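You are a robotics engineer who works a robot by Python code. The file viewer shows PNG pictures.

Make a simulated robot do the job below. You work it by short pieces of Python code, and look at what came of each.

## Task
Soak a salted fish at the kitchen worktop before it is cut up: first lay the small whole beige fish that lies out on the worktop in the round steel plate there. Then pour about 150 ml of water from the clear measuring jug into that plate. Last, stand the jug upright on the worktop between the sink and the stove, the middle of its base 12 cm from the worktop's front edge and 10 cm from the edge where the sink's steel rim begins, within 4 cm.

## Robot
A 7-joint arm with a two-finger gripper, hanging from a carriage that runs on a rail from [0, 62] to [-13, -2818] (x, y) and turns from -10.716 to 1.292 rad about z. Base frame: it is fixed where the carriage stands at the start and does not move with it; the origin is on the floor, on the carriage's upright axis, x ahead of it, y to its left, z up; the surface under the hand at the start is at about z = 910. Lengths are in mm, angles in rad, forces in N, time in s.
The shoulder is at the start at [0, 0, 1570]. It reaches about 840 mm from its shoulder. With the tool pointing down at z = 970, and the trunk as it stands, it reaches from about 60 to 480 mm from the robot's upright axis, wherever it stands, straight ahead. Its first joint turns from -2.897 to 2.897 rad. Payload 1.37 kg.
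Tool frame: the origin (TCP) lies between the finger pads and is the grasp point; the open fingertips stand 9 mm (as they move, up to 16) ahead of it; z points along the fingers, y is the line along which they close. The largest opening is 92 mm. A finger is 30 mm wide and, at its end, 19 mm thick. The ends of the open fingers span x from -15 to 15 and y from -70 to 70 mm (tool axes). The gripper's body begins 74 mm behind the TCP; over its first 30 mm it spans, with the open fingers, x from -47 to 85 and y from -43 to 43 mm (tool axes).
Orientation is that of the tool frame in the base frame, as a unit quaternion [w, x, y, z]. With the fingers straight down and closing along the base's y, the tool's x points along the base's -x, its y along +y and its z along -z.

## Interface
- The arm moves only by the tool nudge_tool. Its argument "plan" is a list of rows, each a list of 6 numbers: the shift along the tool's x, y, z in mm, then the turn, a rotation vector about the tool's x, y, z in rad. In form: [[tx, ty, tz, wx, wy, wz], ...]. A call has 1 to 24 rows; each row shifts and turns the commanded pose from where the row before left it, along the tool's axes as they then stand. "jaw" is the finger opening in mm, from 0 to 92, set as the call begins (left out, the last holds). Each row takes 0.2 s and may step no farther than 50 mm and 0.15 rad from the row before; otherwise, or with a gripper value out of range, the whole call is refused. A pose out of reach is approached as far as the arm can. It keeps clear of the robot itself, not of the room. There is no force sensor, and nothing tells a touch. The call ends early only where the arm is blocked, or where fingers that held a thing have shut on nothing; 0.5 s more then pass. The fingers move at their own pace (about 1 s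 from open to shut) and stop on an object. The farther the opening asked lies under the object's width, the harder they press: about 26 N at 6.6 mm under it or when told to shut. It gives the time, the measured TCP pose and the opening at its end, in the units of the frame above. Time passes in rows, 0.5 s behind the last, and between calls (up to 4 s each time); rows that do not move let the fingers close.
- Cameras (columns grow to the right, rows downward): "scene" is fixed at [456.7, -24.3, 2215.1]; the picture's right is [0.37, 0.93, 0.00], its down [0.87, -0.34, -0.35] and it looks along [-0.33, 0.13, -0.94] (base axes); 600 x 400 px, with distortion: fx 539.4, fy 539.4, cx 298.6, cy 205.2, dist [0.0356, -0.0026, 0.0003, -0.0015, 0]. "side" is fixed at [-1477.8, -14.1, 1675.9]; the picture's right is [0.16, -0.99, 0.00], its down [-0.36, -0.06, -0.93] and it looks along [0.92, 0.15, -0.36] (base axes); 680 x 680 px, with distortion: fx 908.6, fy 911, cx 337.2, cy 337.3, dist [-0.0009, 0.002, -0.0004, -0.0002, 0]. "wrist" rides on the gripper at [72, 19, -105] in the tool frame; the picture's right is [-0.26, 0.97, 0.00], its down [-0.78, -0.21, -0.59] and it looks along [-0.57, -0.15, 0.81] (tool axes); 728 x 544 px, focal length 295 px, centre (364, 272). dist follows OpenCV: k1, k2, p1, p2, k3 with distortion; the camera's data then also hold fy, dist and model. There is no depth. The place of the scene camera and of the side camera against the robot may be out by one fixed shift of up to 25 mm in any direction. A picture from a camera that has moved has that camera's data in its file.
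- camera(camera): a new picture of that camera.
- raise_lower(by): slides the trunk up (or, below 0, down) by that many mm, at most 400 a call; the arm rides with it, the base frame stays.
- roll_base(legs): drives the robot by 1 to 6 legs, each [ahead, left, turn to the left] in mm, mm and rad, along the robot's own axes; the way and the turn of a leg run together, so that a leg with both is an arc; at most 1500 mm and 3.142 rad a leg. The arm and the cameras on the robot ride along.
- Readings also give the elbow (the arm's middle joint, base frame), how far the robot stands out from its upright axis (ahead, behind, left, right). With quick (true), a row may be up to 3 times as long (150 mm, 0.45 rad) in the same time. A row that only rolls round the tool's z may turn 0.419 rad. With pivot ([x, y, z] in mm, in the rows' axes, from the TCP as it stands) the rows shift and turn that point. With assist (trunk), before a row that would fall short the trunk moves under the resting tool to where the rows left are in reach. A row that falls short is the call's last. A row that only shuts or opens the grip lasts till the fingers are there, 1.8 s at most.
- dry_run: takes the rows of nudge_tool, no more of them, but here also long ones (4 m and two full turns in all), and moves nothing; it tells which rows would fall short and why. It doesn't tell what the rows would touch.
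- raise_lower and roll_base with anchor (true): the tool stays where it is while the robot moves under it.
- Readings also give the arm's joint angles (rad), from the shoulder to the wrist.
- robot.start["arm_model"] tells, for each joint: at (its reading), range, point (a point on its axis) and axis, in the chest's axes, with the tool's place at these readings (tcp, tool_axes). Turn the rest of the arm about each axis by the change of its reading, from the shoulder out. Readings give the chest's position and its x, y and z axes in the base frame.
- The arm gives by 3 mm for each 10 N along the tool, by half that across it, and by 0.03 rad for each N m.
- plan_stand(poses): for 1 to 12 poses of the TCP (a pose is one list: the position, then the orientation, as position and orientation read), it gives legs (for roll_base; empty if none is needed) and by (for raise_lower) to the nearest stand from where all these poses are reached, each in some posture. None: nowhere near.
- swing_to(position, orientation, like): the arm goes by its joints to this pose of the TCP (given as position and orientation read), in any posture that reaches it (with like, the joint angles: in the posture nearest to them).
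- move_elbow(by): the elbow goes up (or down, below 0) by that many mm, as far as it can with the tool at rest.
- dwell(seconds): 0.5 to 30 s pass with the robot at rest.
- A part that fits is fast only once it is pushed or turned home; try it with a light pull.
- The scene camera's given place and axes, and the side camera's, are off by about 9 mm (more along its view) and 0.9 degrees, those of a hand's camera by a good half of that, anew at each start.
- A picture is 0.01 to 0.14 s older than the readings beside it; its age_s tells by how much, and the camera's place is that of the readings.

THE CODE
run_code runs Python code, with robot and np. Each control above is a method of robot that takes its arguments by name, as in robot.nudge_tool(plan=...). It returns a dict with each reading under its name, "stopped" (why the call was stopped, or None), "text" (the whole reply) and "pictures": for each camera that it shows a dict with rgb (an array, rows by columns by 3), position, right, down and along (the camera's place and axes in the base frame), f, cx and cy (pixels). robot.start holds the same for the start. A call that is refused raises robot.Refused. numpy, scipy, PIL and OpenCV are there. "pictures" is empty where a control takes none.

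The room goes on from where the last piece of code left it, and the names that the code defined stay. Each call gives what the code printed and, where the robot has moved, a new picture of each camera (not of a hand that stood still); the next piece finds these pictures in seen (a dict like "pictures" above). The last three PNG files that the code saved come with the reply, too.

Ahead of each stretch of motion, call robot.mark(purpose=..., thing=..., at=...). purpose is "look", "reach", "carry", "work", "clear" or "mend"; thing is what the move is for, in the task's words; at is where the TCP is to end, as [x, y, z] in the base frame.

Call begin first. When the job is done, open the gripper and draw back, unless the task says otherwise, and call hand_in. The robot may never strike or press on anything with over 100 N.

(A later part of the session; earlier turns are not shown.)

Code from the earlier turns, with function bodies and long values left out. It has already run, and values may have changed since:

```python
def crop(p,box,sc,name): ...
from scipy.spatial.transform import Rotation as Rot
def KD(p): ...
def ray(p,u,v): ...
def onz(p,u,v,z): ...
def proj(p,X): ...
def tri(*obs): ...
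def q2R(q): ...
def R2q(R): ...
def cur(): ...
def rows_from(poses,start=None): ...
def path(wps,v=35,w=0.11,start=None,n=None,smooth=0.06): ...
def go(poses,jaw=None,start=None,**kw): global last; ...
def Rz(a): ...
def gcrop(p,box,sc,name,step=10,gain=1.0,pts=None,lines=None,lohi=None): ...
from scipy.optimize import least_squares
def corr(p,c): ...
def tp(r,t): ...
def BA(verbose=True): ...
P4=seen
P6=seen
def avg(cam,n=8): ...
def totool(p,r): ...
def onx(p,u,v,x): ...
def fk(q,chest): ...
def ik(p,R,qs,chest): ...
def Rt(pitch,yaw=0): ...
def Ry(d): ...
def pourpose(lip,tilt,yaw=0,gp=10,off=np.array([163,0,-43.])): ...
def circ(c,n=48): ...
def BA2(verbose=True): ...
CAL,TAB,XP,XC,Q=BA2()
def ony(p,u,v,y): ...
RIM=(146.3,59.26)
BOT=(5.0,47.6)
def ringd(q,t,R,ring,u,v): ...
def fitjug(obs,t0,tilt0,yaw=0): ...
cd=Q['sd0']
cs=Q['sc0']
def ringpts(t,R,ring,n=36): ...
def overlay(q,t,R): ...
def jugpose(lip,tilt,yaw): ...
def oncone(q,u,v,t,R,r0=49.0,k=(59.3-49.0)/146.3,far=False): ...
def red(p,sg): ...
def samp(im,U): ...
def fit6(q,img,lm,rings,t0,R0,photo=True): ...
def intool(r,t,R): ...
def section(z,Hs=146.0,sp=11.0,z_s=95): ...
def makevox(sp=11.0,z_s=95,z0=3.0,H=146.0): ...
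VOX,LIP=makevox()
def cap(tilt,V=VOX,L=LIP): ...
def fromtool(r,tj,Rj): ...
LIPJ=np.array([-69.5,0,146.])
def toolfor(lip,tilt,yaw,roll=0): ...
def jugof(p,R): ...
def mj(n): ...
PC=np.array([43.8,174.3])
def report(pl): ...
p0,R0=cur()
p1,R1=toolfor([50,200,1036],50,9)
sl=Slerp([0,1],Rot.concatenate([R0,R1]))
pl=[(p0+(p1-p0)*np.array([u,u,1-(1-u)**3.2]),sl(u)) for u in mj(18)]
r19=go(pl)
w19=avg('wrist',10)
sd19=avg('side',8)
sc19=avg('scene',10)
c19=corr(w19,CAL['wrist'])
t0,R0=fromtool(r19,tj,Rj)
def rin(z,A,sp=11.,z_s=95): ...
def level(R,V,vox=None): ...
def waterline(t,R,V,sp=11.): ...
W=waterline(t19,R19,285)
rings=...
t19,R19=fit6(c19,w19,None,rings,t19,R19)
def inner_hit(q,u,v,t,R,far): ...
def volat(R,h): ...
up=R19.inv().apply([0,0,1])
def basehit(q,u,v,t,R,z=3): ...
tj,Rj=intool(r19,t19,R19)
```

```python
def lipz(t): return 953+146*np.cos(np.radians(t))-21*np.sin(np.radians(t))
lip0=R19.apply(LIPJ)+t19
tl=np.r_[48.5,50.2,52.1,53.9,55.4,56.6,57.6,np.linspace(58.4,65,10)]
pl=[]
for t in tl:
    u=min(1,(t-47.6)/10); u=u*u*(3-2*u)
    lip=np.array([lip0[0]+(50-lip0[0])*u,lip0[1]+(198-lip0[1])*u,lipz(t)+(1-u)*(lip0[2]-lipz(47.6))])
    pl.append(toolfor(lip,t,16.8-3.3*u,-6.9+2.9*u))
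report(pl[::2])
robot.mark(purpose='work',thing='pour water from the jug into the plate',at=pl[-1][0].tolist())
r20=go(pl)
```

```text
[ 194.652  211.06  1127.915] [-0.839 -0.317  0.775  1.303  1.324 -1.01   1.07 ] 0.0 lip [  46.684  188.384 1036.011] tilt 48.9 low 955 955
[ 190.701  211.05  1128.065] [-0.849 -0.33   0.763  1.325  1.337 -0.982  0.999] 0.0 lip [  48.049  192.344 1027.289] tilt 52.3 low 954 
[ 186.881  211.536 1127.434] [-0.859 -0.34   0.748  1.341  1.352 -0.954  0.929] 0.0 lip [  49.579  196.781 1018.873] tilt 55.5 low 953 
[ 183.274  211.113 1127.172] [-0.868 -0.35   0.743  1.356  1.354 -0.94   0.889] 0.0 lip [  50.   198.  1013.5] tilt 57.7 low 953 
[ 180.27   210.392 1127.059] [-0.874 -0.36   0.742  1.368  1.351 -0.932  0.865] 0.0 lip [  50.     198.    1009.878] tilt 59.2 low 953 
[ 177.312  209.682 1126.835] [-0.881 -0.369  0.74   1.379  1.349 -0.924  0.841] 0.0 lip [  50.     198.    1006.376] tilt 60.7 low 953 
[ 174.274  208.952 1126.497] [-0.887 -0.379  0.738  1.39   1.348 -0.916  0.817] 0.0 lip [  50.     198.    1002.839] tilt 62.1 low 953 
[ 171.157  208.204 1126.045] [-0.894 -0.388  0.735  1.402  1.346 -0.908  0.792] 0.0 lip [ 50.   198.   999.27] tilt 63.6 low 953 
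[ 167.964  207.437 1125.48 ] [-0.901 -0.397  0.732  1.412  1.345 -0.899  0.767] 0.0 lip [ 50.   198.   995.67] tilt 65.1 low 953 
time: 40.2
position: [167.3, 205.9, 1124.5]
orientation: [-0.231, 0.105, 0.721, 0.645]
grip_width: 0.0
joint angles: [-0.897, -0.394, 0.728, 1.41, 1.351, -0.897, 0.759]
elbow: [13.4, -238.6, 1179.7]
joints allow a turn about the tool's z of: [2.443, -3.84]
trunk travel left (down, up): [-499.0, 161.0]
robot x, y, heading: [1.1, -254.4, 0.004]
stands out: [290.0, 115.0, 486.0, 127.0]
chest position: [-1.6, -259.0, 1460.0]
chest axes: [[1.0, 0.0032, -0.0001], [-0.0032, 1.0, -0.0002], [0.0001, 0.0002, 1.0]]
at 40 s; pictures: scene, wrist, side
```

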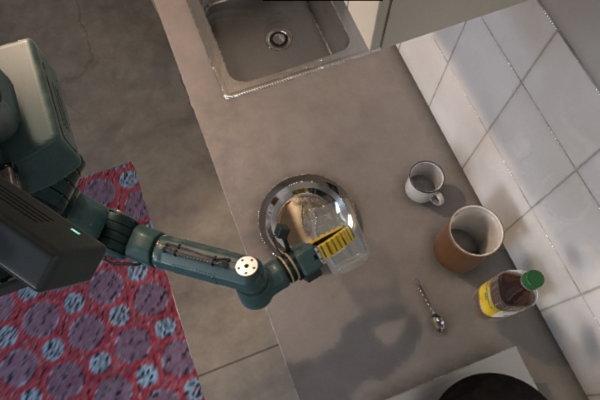

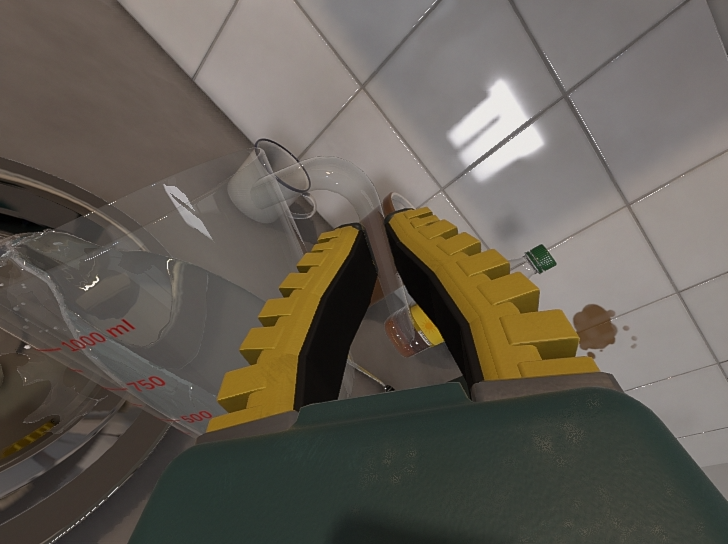

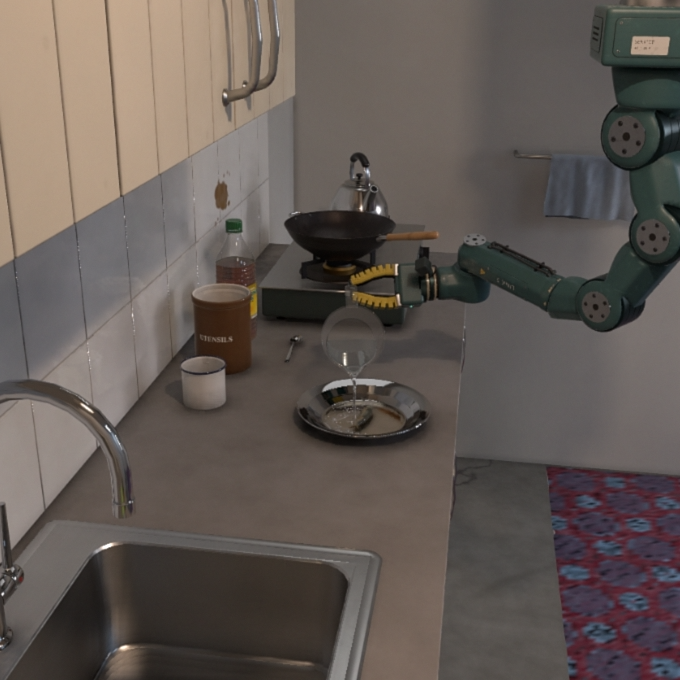

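```python
P20=seen
w20=avg('wrist',4); sd20=avg('side',3); sc20=avg('scene',3); c20=corr(w20,CAL['wrist'])
t0,R0=fromtool(r20,tj,Rj)
t20,R20=fit6(c20,w20,None,[(c20,RIM,[(260,147)],1)],t0,R0)
print('lip',R20.apply(LIPJ)+t20,'y axis',R20.apply([0,1,0]))
gcrop(w20,(0,130,440,470),3,'a.png',lohi=(20,150),step=20,pts=np.r_[proj(c20,waterline(t20,R20,190)),overlay(c20,t20,R20)[:37]])
gcrop(sd20,(290,290,440,450),7,'b.png',lohi=(25,140))
gcrop(P20['side'],(290,290,440,450),7,'c.png',lohi=(25,140))
```

```text
wrist noise 4.5572195 None
side noise 0.58473265 None
scene noise 0.6123599 None
t [207.084 223.363 998.312] yaw,tilt,roll [17.776 64.15  -7.274] cost 32.975197525230506 sd [0.748 0.366 0.616 0.675 0.624 0.753]
lip [ 48.474 191.922 998.912] y axis [-0.194  0.979 -0.055]
at 45 s; pictures: a.png, b.png, c.png
```

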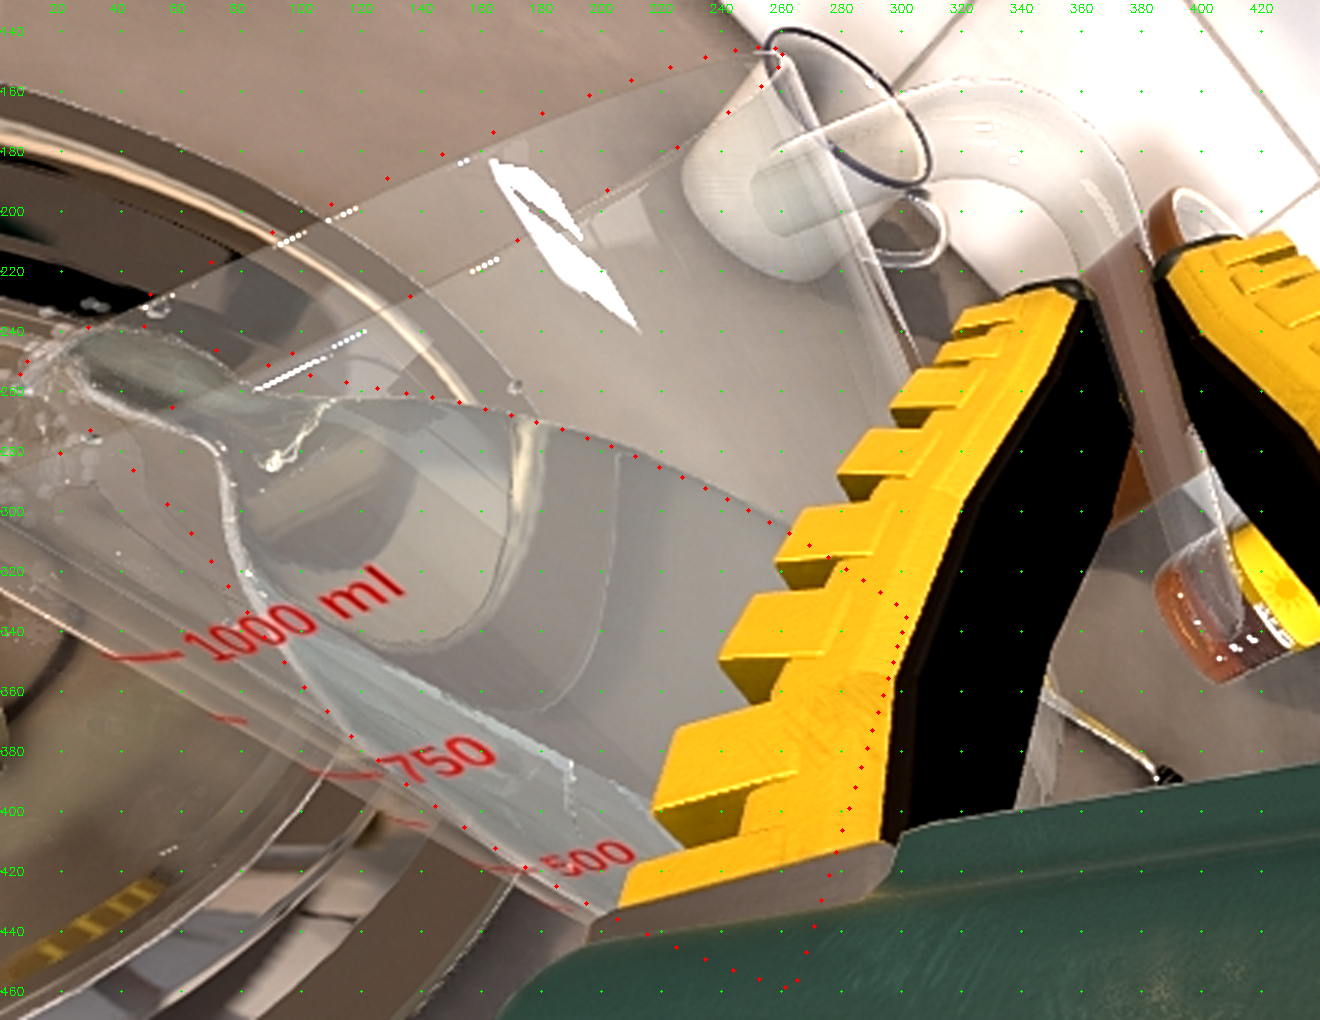

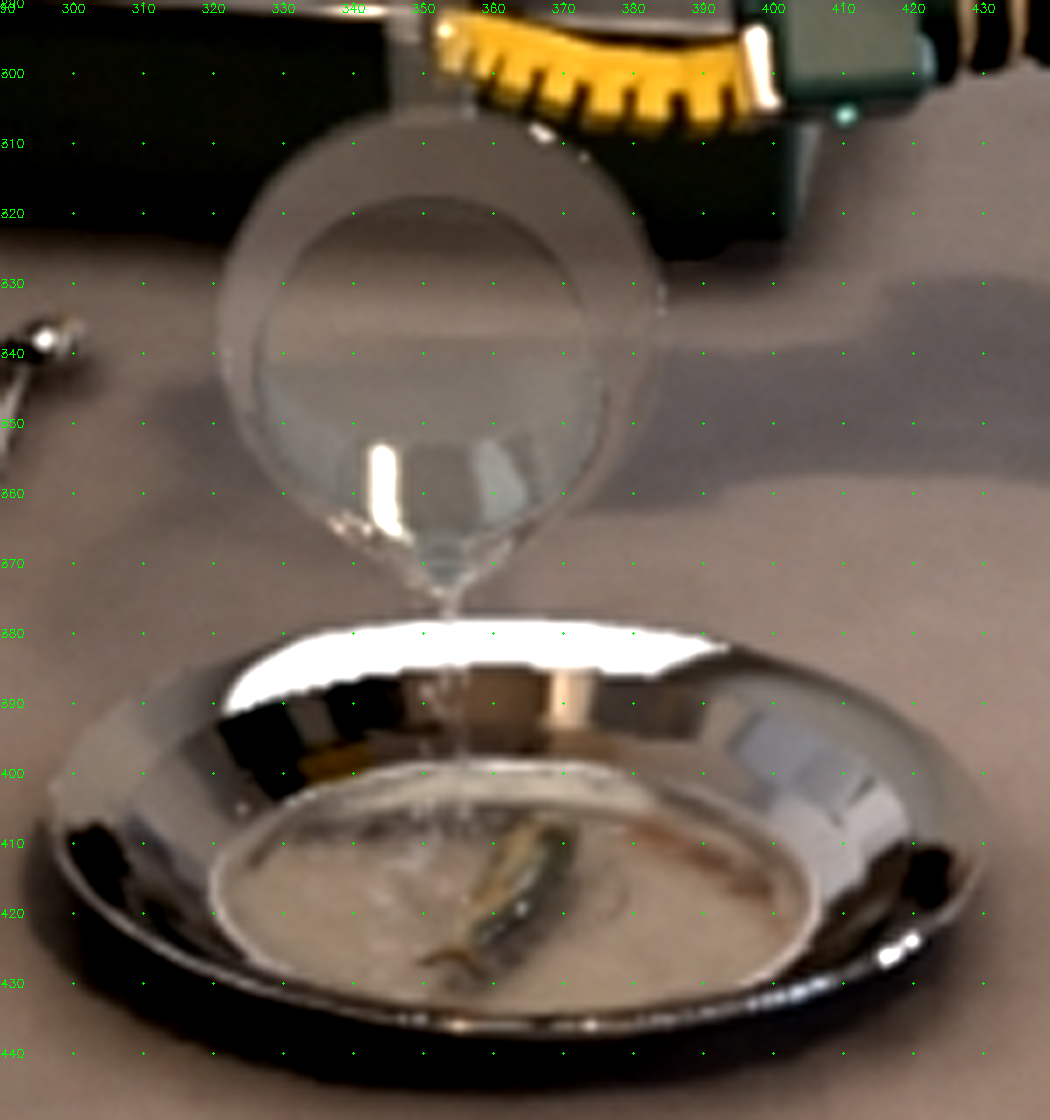

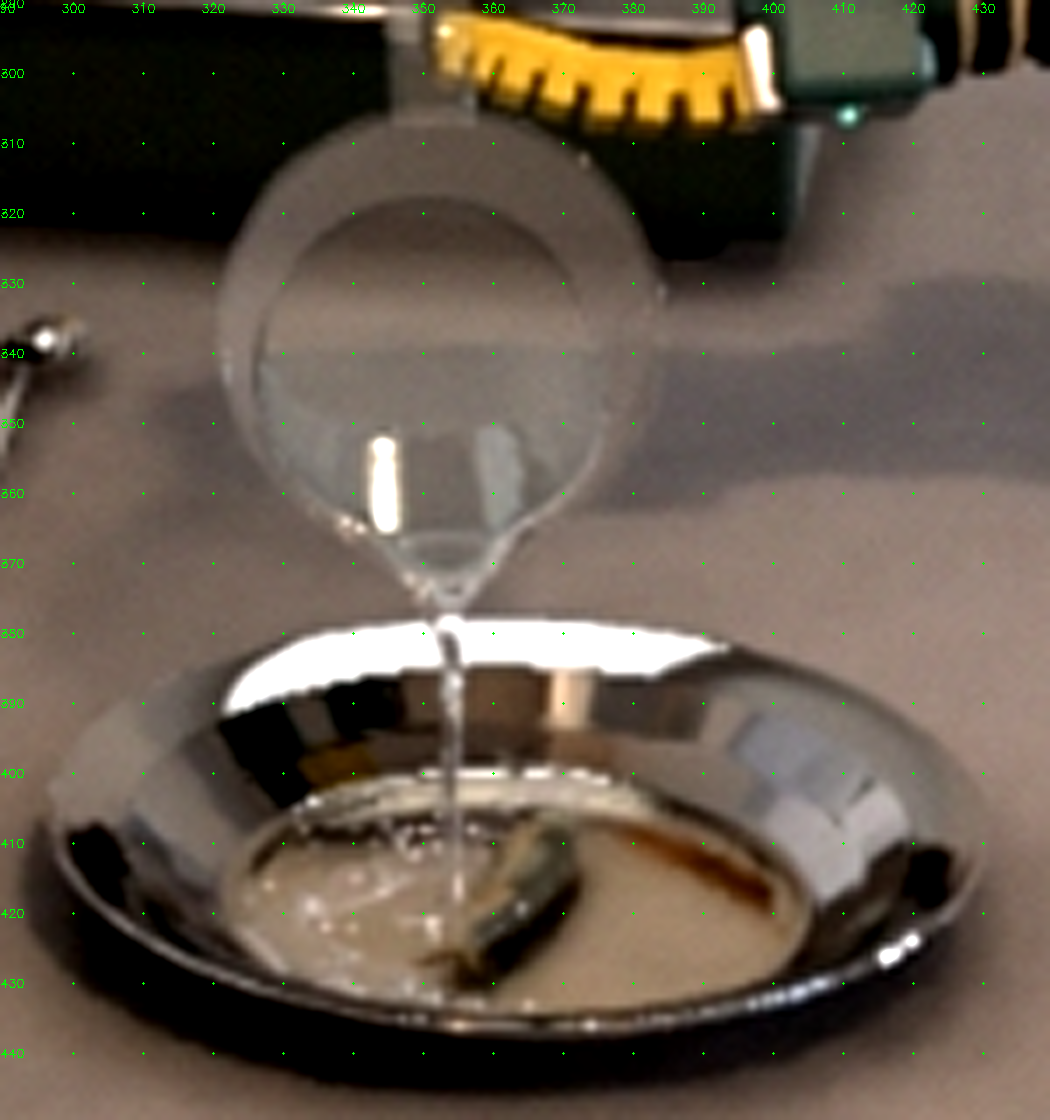

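```python
def snap():
    o={}
    for c in('wrist','side'):
        r=robot.camera(camera=c); o[c]=r['pictures'][c]
    return o
A21=snap(); w21=A21['wrist']; sd21=A21['side']; c21=corr(w21,CAL['wrist'])
gcrop(w21,(0,130,330,500),3.5,'a.png',lohi=(20,150),step=20)
gcrop(sd21,(312,295,395,385),12,'b.png',lohi=(40,110))
gcrop(sd21,(290,370,440,450),8,'c.png',lohi=(25,140))
```

```text
at 50 s; pictures: a.png, b.png, c.png
```

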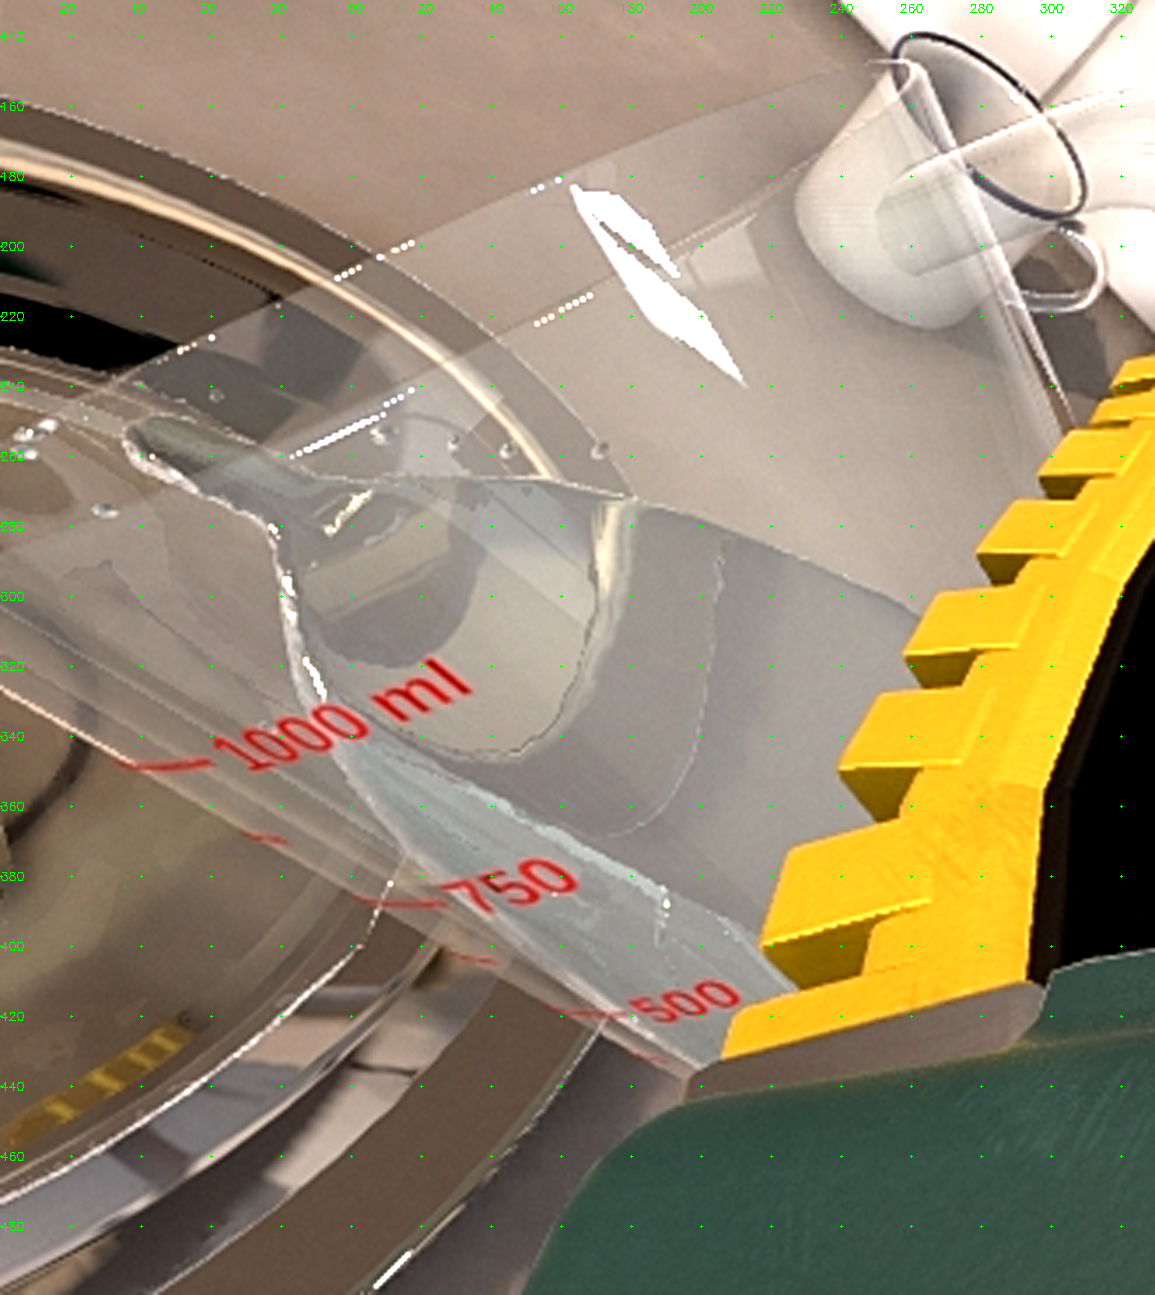

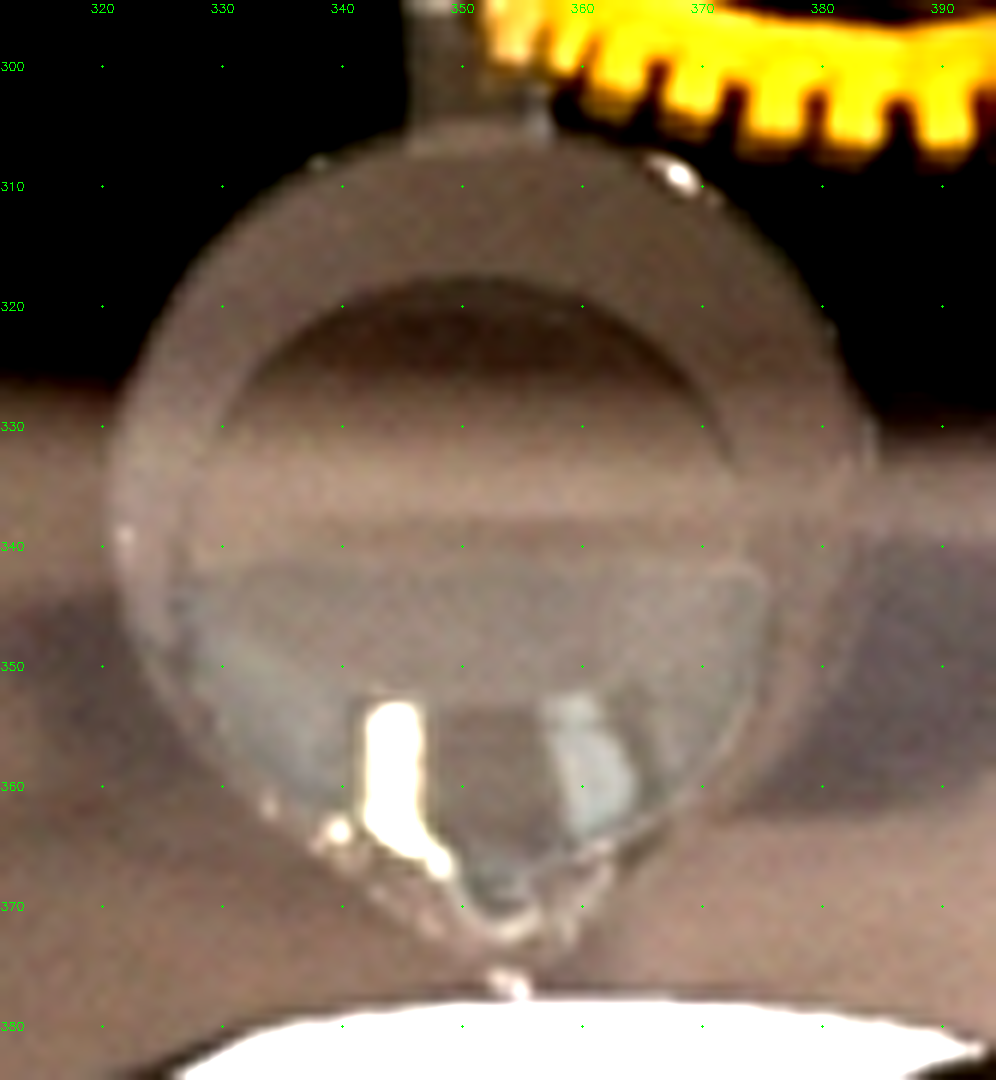

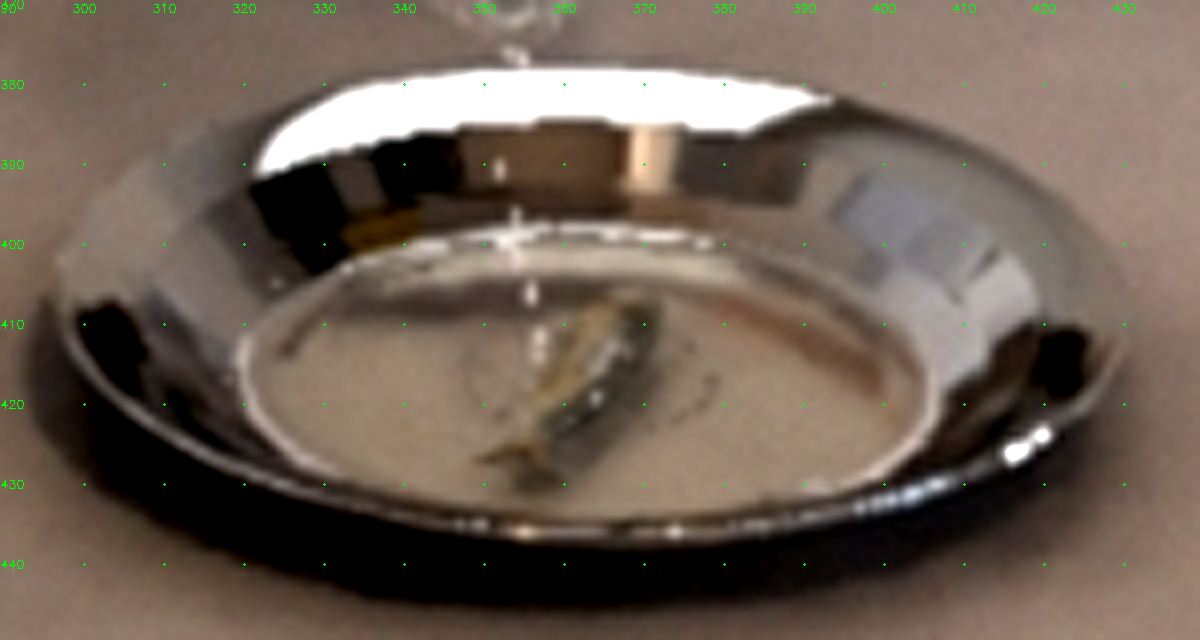

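```python
rings=[(c21,RIM,[(262,148.5),(250,147),(156,181.5),(100,207),(55,227.5),(205,195),(160,218),(100,250.5)],1),
(cd,RIM,[(320.3,336),(384.8,334),(352,304.2),(330,312.5),(375,313.5)],.4),(cd,(3,48),[(351,317.4),(325.8,343),(376.3,343)],.4)]
t21,R21=fit6(c21,w21,None,rings,t20,R20)
up=R21.inv().apply([0,0,1]); print('tilt',np.degrees(np.arccos(up[2])),'cap',volat(R21,LIP@up))
for uv in[(130,265.7),(160,267),(190,274),(220,286),(250,299)]:
    X=inner_hit(c21,*uv,t21,R21,True); print(uv,X,round(X@up,2),volat(R21,X@up))
X=basehit(cd,351,341.5,t21,R21,4); print('side',X,X@up,volat(R21,X@up), basehit(cd,351,317.4,t21,R21,4))
# plate profile: rings seen in w4/w6, water edge in w21
c4=corr(P4['wrist'],CAL['wrist']); c6=corr(P6['wrist'],CAL['wrist'])
def fitring(obs,z0,r0,free=False):
    def f(x):
        t=np.r_[PC+(x[2:4] if free else 0),0]; return np.concatenate([ringd(q,t,Rz(0),(x[0],x[1]),*np.array(p,float).T)/s for q,p,s in obs]+[x[2:4]/1.0])
    s=least_squares(f,[z0,r0,0,0]); return s.x,np.sqrt(np.mean(s.fun**2))
print('rim w21',fitring([(c21,[(0,157),(60,178),(110,205),(160,248),(170,425),(140,462),(108,498)],1)],937,125,True))
print('water',fitring([(c21,[(0,228.5),(30,237),(0,472.5),(40,448.5),(80,420),(102,400),(111,382)],1),(cd,[(319.3,415),(407.2,417),(362,397.6)],.5)],917,81,True))
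gcrop(P6['wrist'],(180,10,600,370),3,'a.png',gain=1.8,step=20)
gcrop(P4['wrist'],(220,20,540,330),3.6,'b.png',gain=1.8,step=20)
gcrop(w21,(0,130,330,500),3.5,'c.png',lohi=(20,150),step=20,pts=np.r_[proj(c21,waterline(t21,R21,180)),overlay(c21,t21,R21)[:37]])
```

```text
t [208.32  223.184 998.044] yaw,tilt,roll [14.6   64.251 -5.047] cost 45.50113752833916 sd [0.306 0.325 0.418 0.544 0.297 0.402]
tilt 64.35786449713252 cap 174.85
(130, 265.7) [-51.731  19.512 112.676] 1.42 177.886
(160, 267) [-45.858  29.456 102.614] 1.98 183.864
(190, 274) [-38.431  37.11   88.769] 2.38 188.308
(220, 286) [-29.79   42.649  70.806] 2.18 186.092
(250, 299) [-18.8    46.841  50.932] 3.32 198.796
side [-1.247 -0.116  4.   ] 0.6125047450461472 169.446 [47.209 -1.692  4.   ]
rim w21 (array([937.855, 125.388,  -0.436,  -0.498]), np.float64(0.8750470728542744))
water (array([914.836,  81.756,   0.26 ,   0.682]), np.float64(1.0825081854654768))
at 50 s; pictures: a.png, b.png, c.png
```

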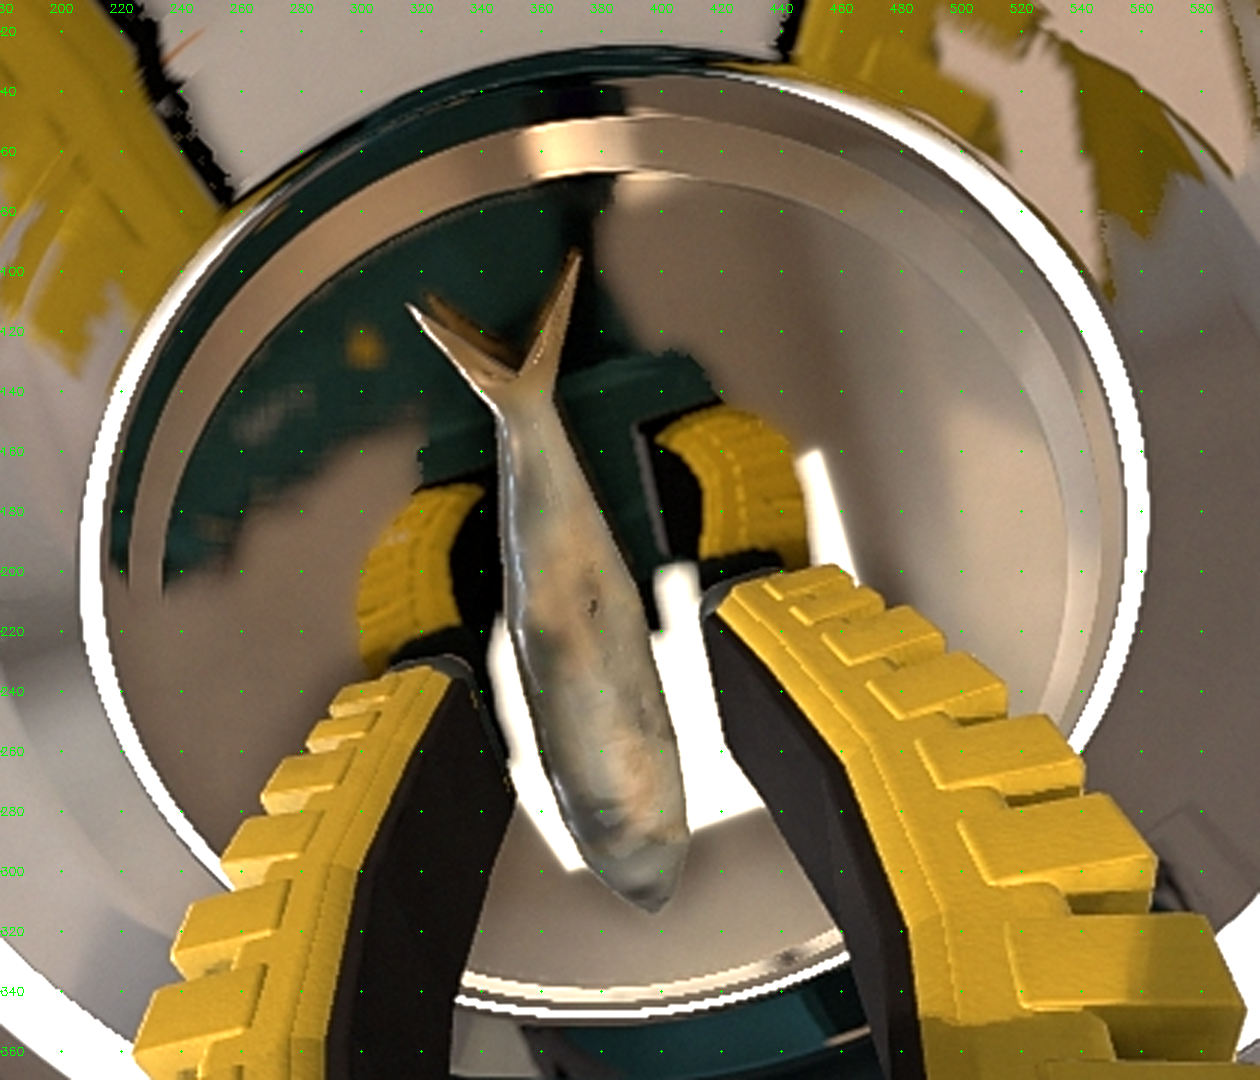

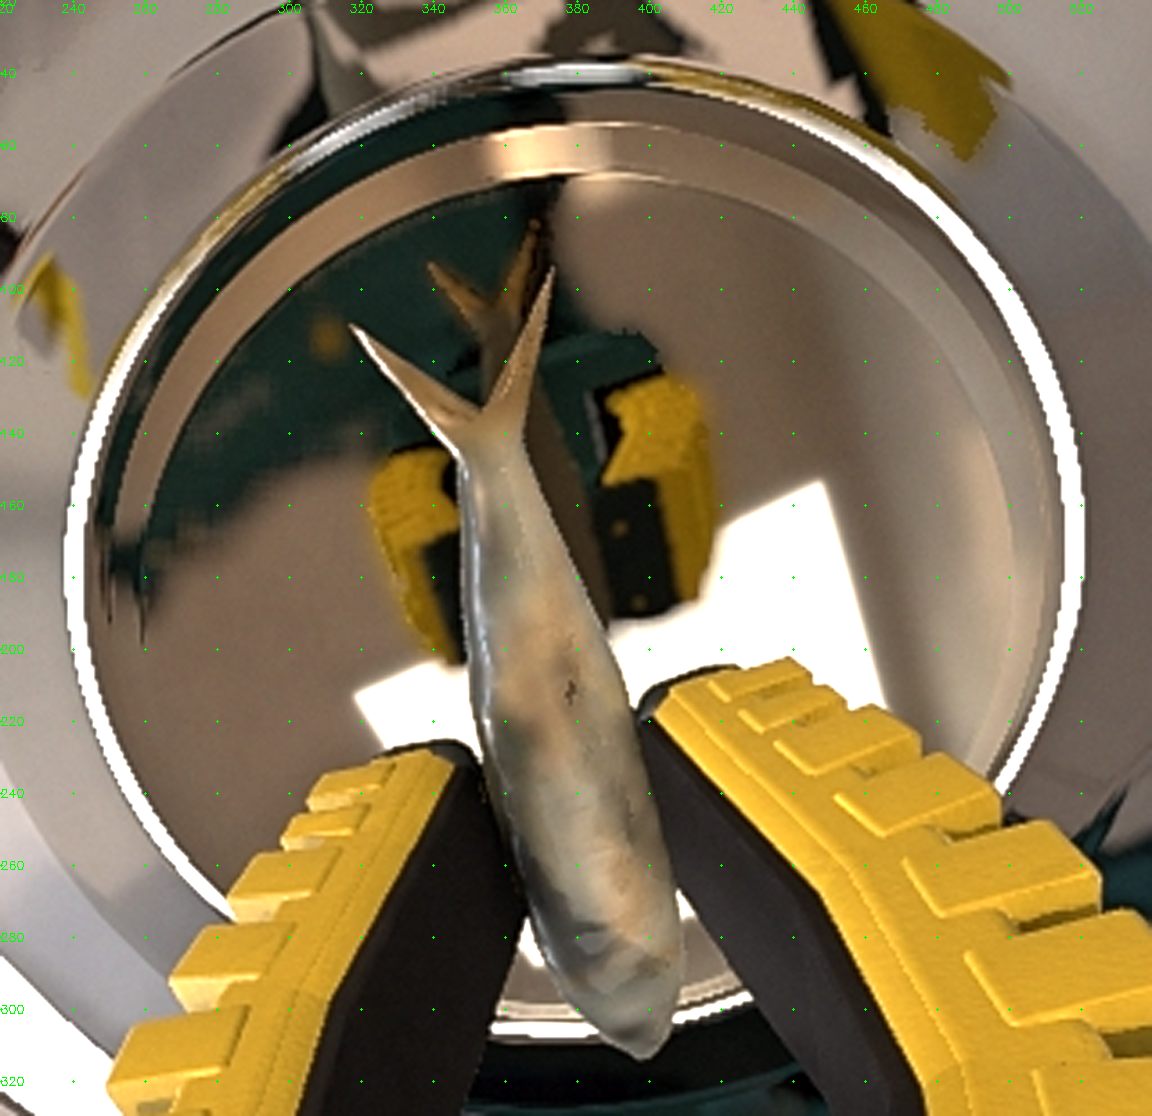

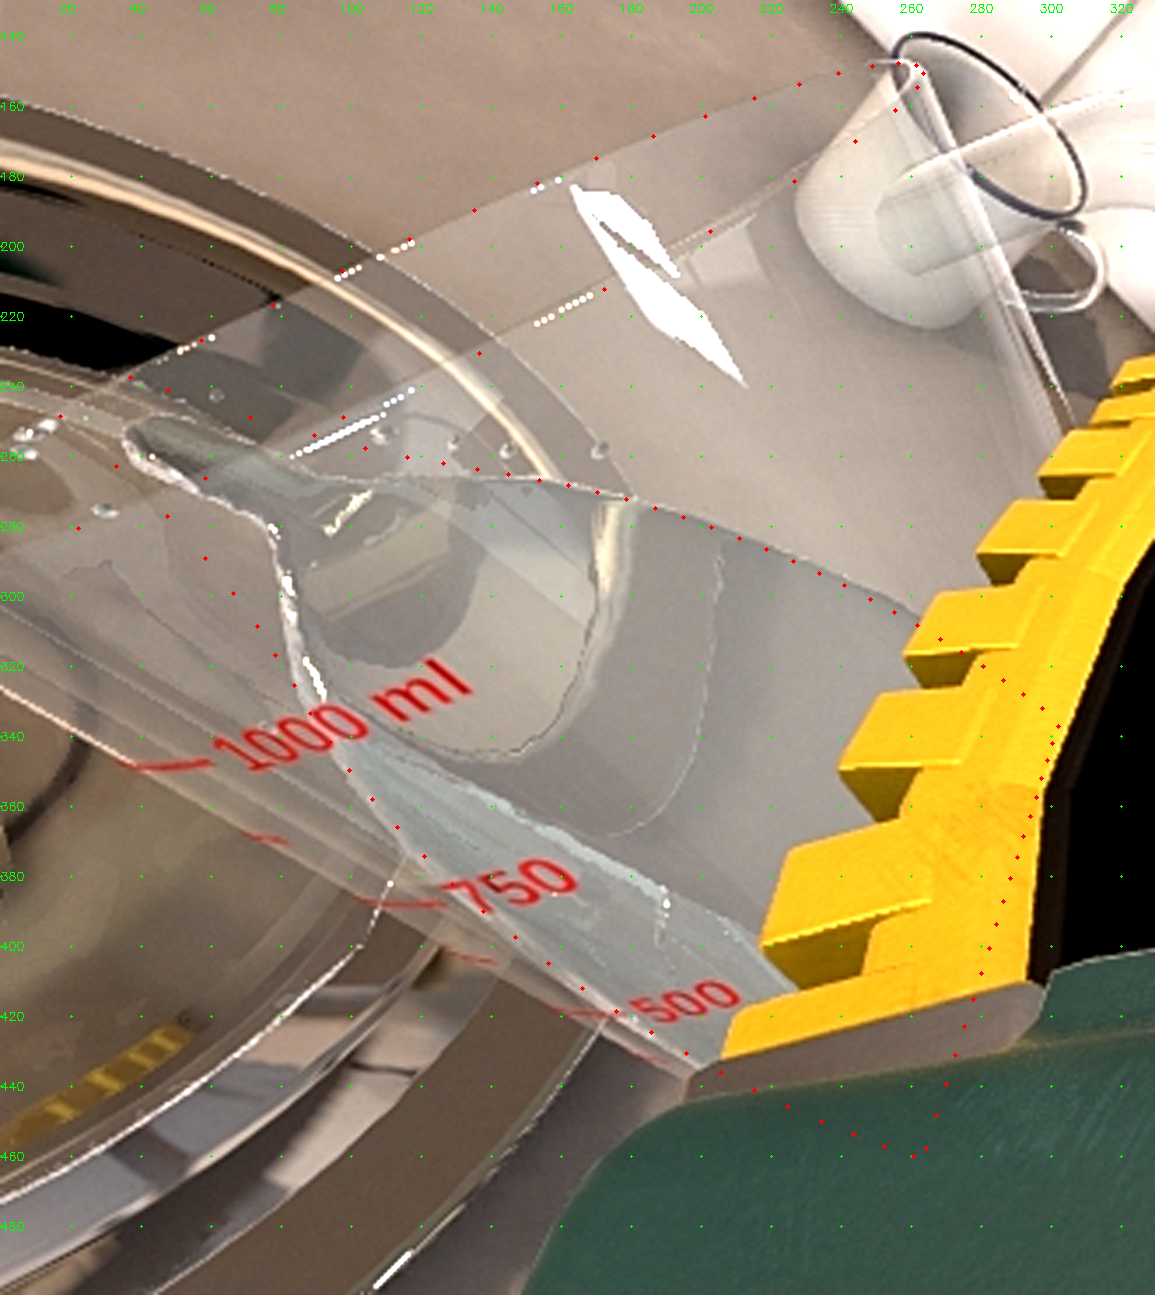

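```python
ra=fitring([(c6,[(213.7,195),(554.5,180),(390,35),(375,338)],1),(c4,[(242.5,178),(515,168),(385,44.3)],1)],912,75,True)
rb=fitring([(c6,[(205,195),(563.5,180),(388,24.5),(375,351)],1),(c4,[(236.3,178),(521.7,168),(385,34.5),(375,310)],1)],913,79,True)
rc=fitring([(c6,[(108,150),(677,130)],1),(c4,[(170,140),(598,130),(380,361)],1)],932,105,True)
print(ra,rb,rc)
def platevol(Rw):
    zs=[ra[0][0],rb[0][0],rc[0][0]]; rs=[ra[0][1],rb[0][1],rc[0][1]]; zw=np.interp(Rw,rs,zs); z=np.linspace(zs[0],zw,100)
    return zw,(np.pi*np.interp(z,zs,rs)**2).mean()*(zw-zs[0])/1e3
print([platevol(r) for r in(81,81.8,83,85,86)])
tj,Rj=intool(r20,t21,R21)
lip0=R21.apply(LIPJ)+t21; p0,R0=cur(); axis=np.cross([0,0,1],R21.apply([0,0,1])); axis/=np.linalg.norm(axis)
def about(d,dz): 
    Rr=Rot.from_rotvec(axis*np.radians(d)); return lip0+[0,0,dz]+Rr.apply(p0-lip0),Rr*R0
pl=[about(3.2*u,-7*u) for u in mj(5)]
robot.mark(purpose='work',thing='pour water from the jug into the plate',at=pl[-1][0].tolist())
r22=go(pl)
```

```text
(array([904.686,  79.215,   0.152,  -0.715]), np.float64(2.51727835747104)) (array([910.346,  81.115,  -0.282,  -0.821]), np.float64(0.566843649137649)) (array([936.622, 103.088,   2.348,  -1.773]), np.float64(1.687888469128191))
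[(np.float64(910.004772038947), np.float64(107.2417782119609)), (np.float64(911.165596236376), np.float64(131.3761758045415)), (np.float64(912.600517632446), np.float64(161.99529368317747)), (np.float64(914.9920532925627), np.float64(215.03011634390592)), (np.float64(916.187821122621), np.float64(242.50210873795737))]
time: 51.1
position: [162.2, 206.0, 1123.1]
orientation: [-0.211, 0.086, 0.723, 0.653]
grip_width: 0.0
joint angles: [-0.913, -0.41, 0.721, 1.433, 1.346, -0.88, 0.707]
elbow: [9.8, -246.9, 1180.4]
joints allow a turn about the tool's z of: [2.618, -3.84]
trunk travel left (down, up): [-499.0, 161.0]
robot x, y, heading: [1.1, -254.4, 0.004]
stands out: [290.0, 116.0, 485.0, 130.0]
chest position: [-1.6, -259.0, 1460.0]
chest axes: [[1.0, 0.0032, -0.0001], [-0.0032, 1.0, -0.0002], [0.0001, 0.0002, 1.0]]
at 51 s; pictures: scene, wrist, side
```

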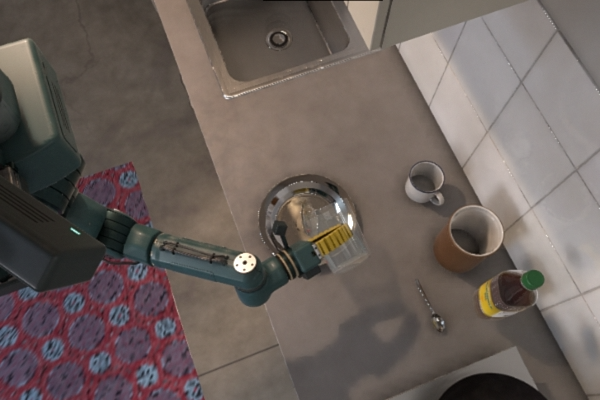

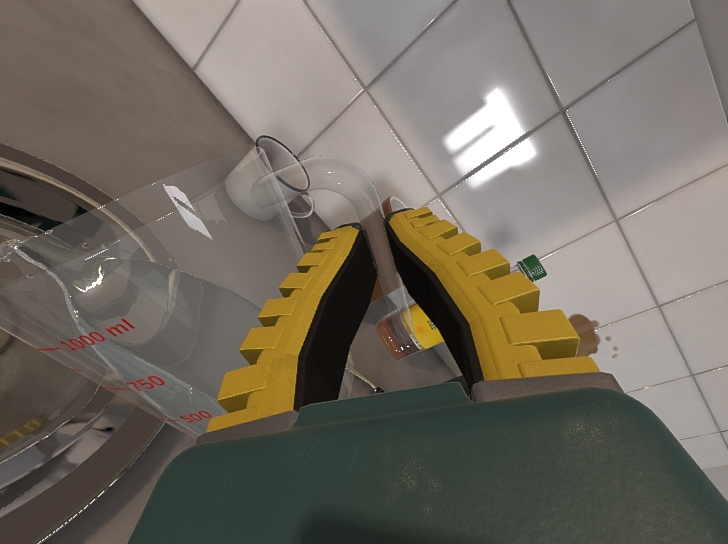

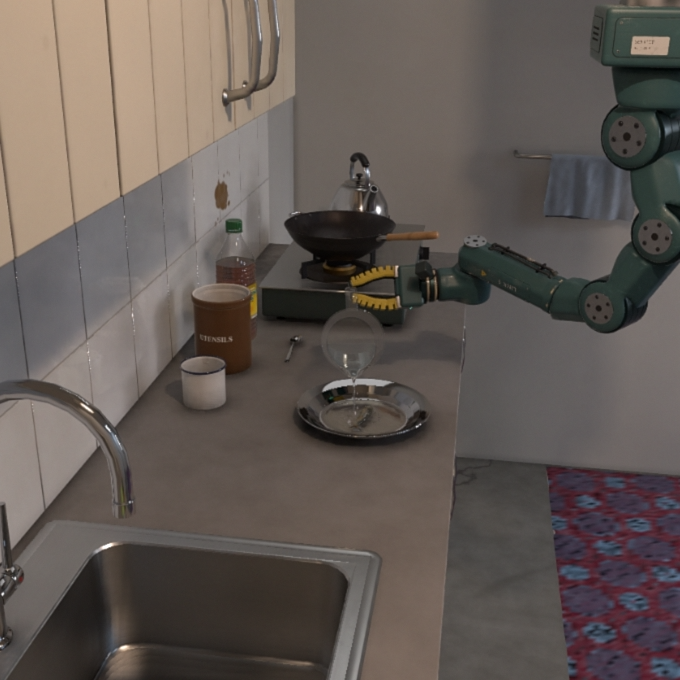

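```python
P22=seen
A23=snap(); w23=A23['wrist']; sd23=A23['side']; c23=corr(w23,CAL['wrist'])
t23,R23=fromtool(r22,tj,Rj); up=R23.inv().apply([0,0,1]); print('tilt',np.degrees(np.arccos(up[2])),'cap',volat(R23,LIP@up))
gcrop(w23,(0,130,330,500),3.5,'a.png',lohi=(20,150),step=20,pts=proj(c23,waterline(t23,R23,135)))
gcrop(sd23,(312,295,395,385),12,'b.png',lohi=(40,110))
gcrop(sd23,(290,370,440,450),8,'c.png',lohi=(25,140))
```

```text
tilt 67.64399141269661 cap 119.224
at 55 s; pictures: a.png, b.png, c.png
```

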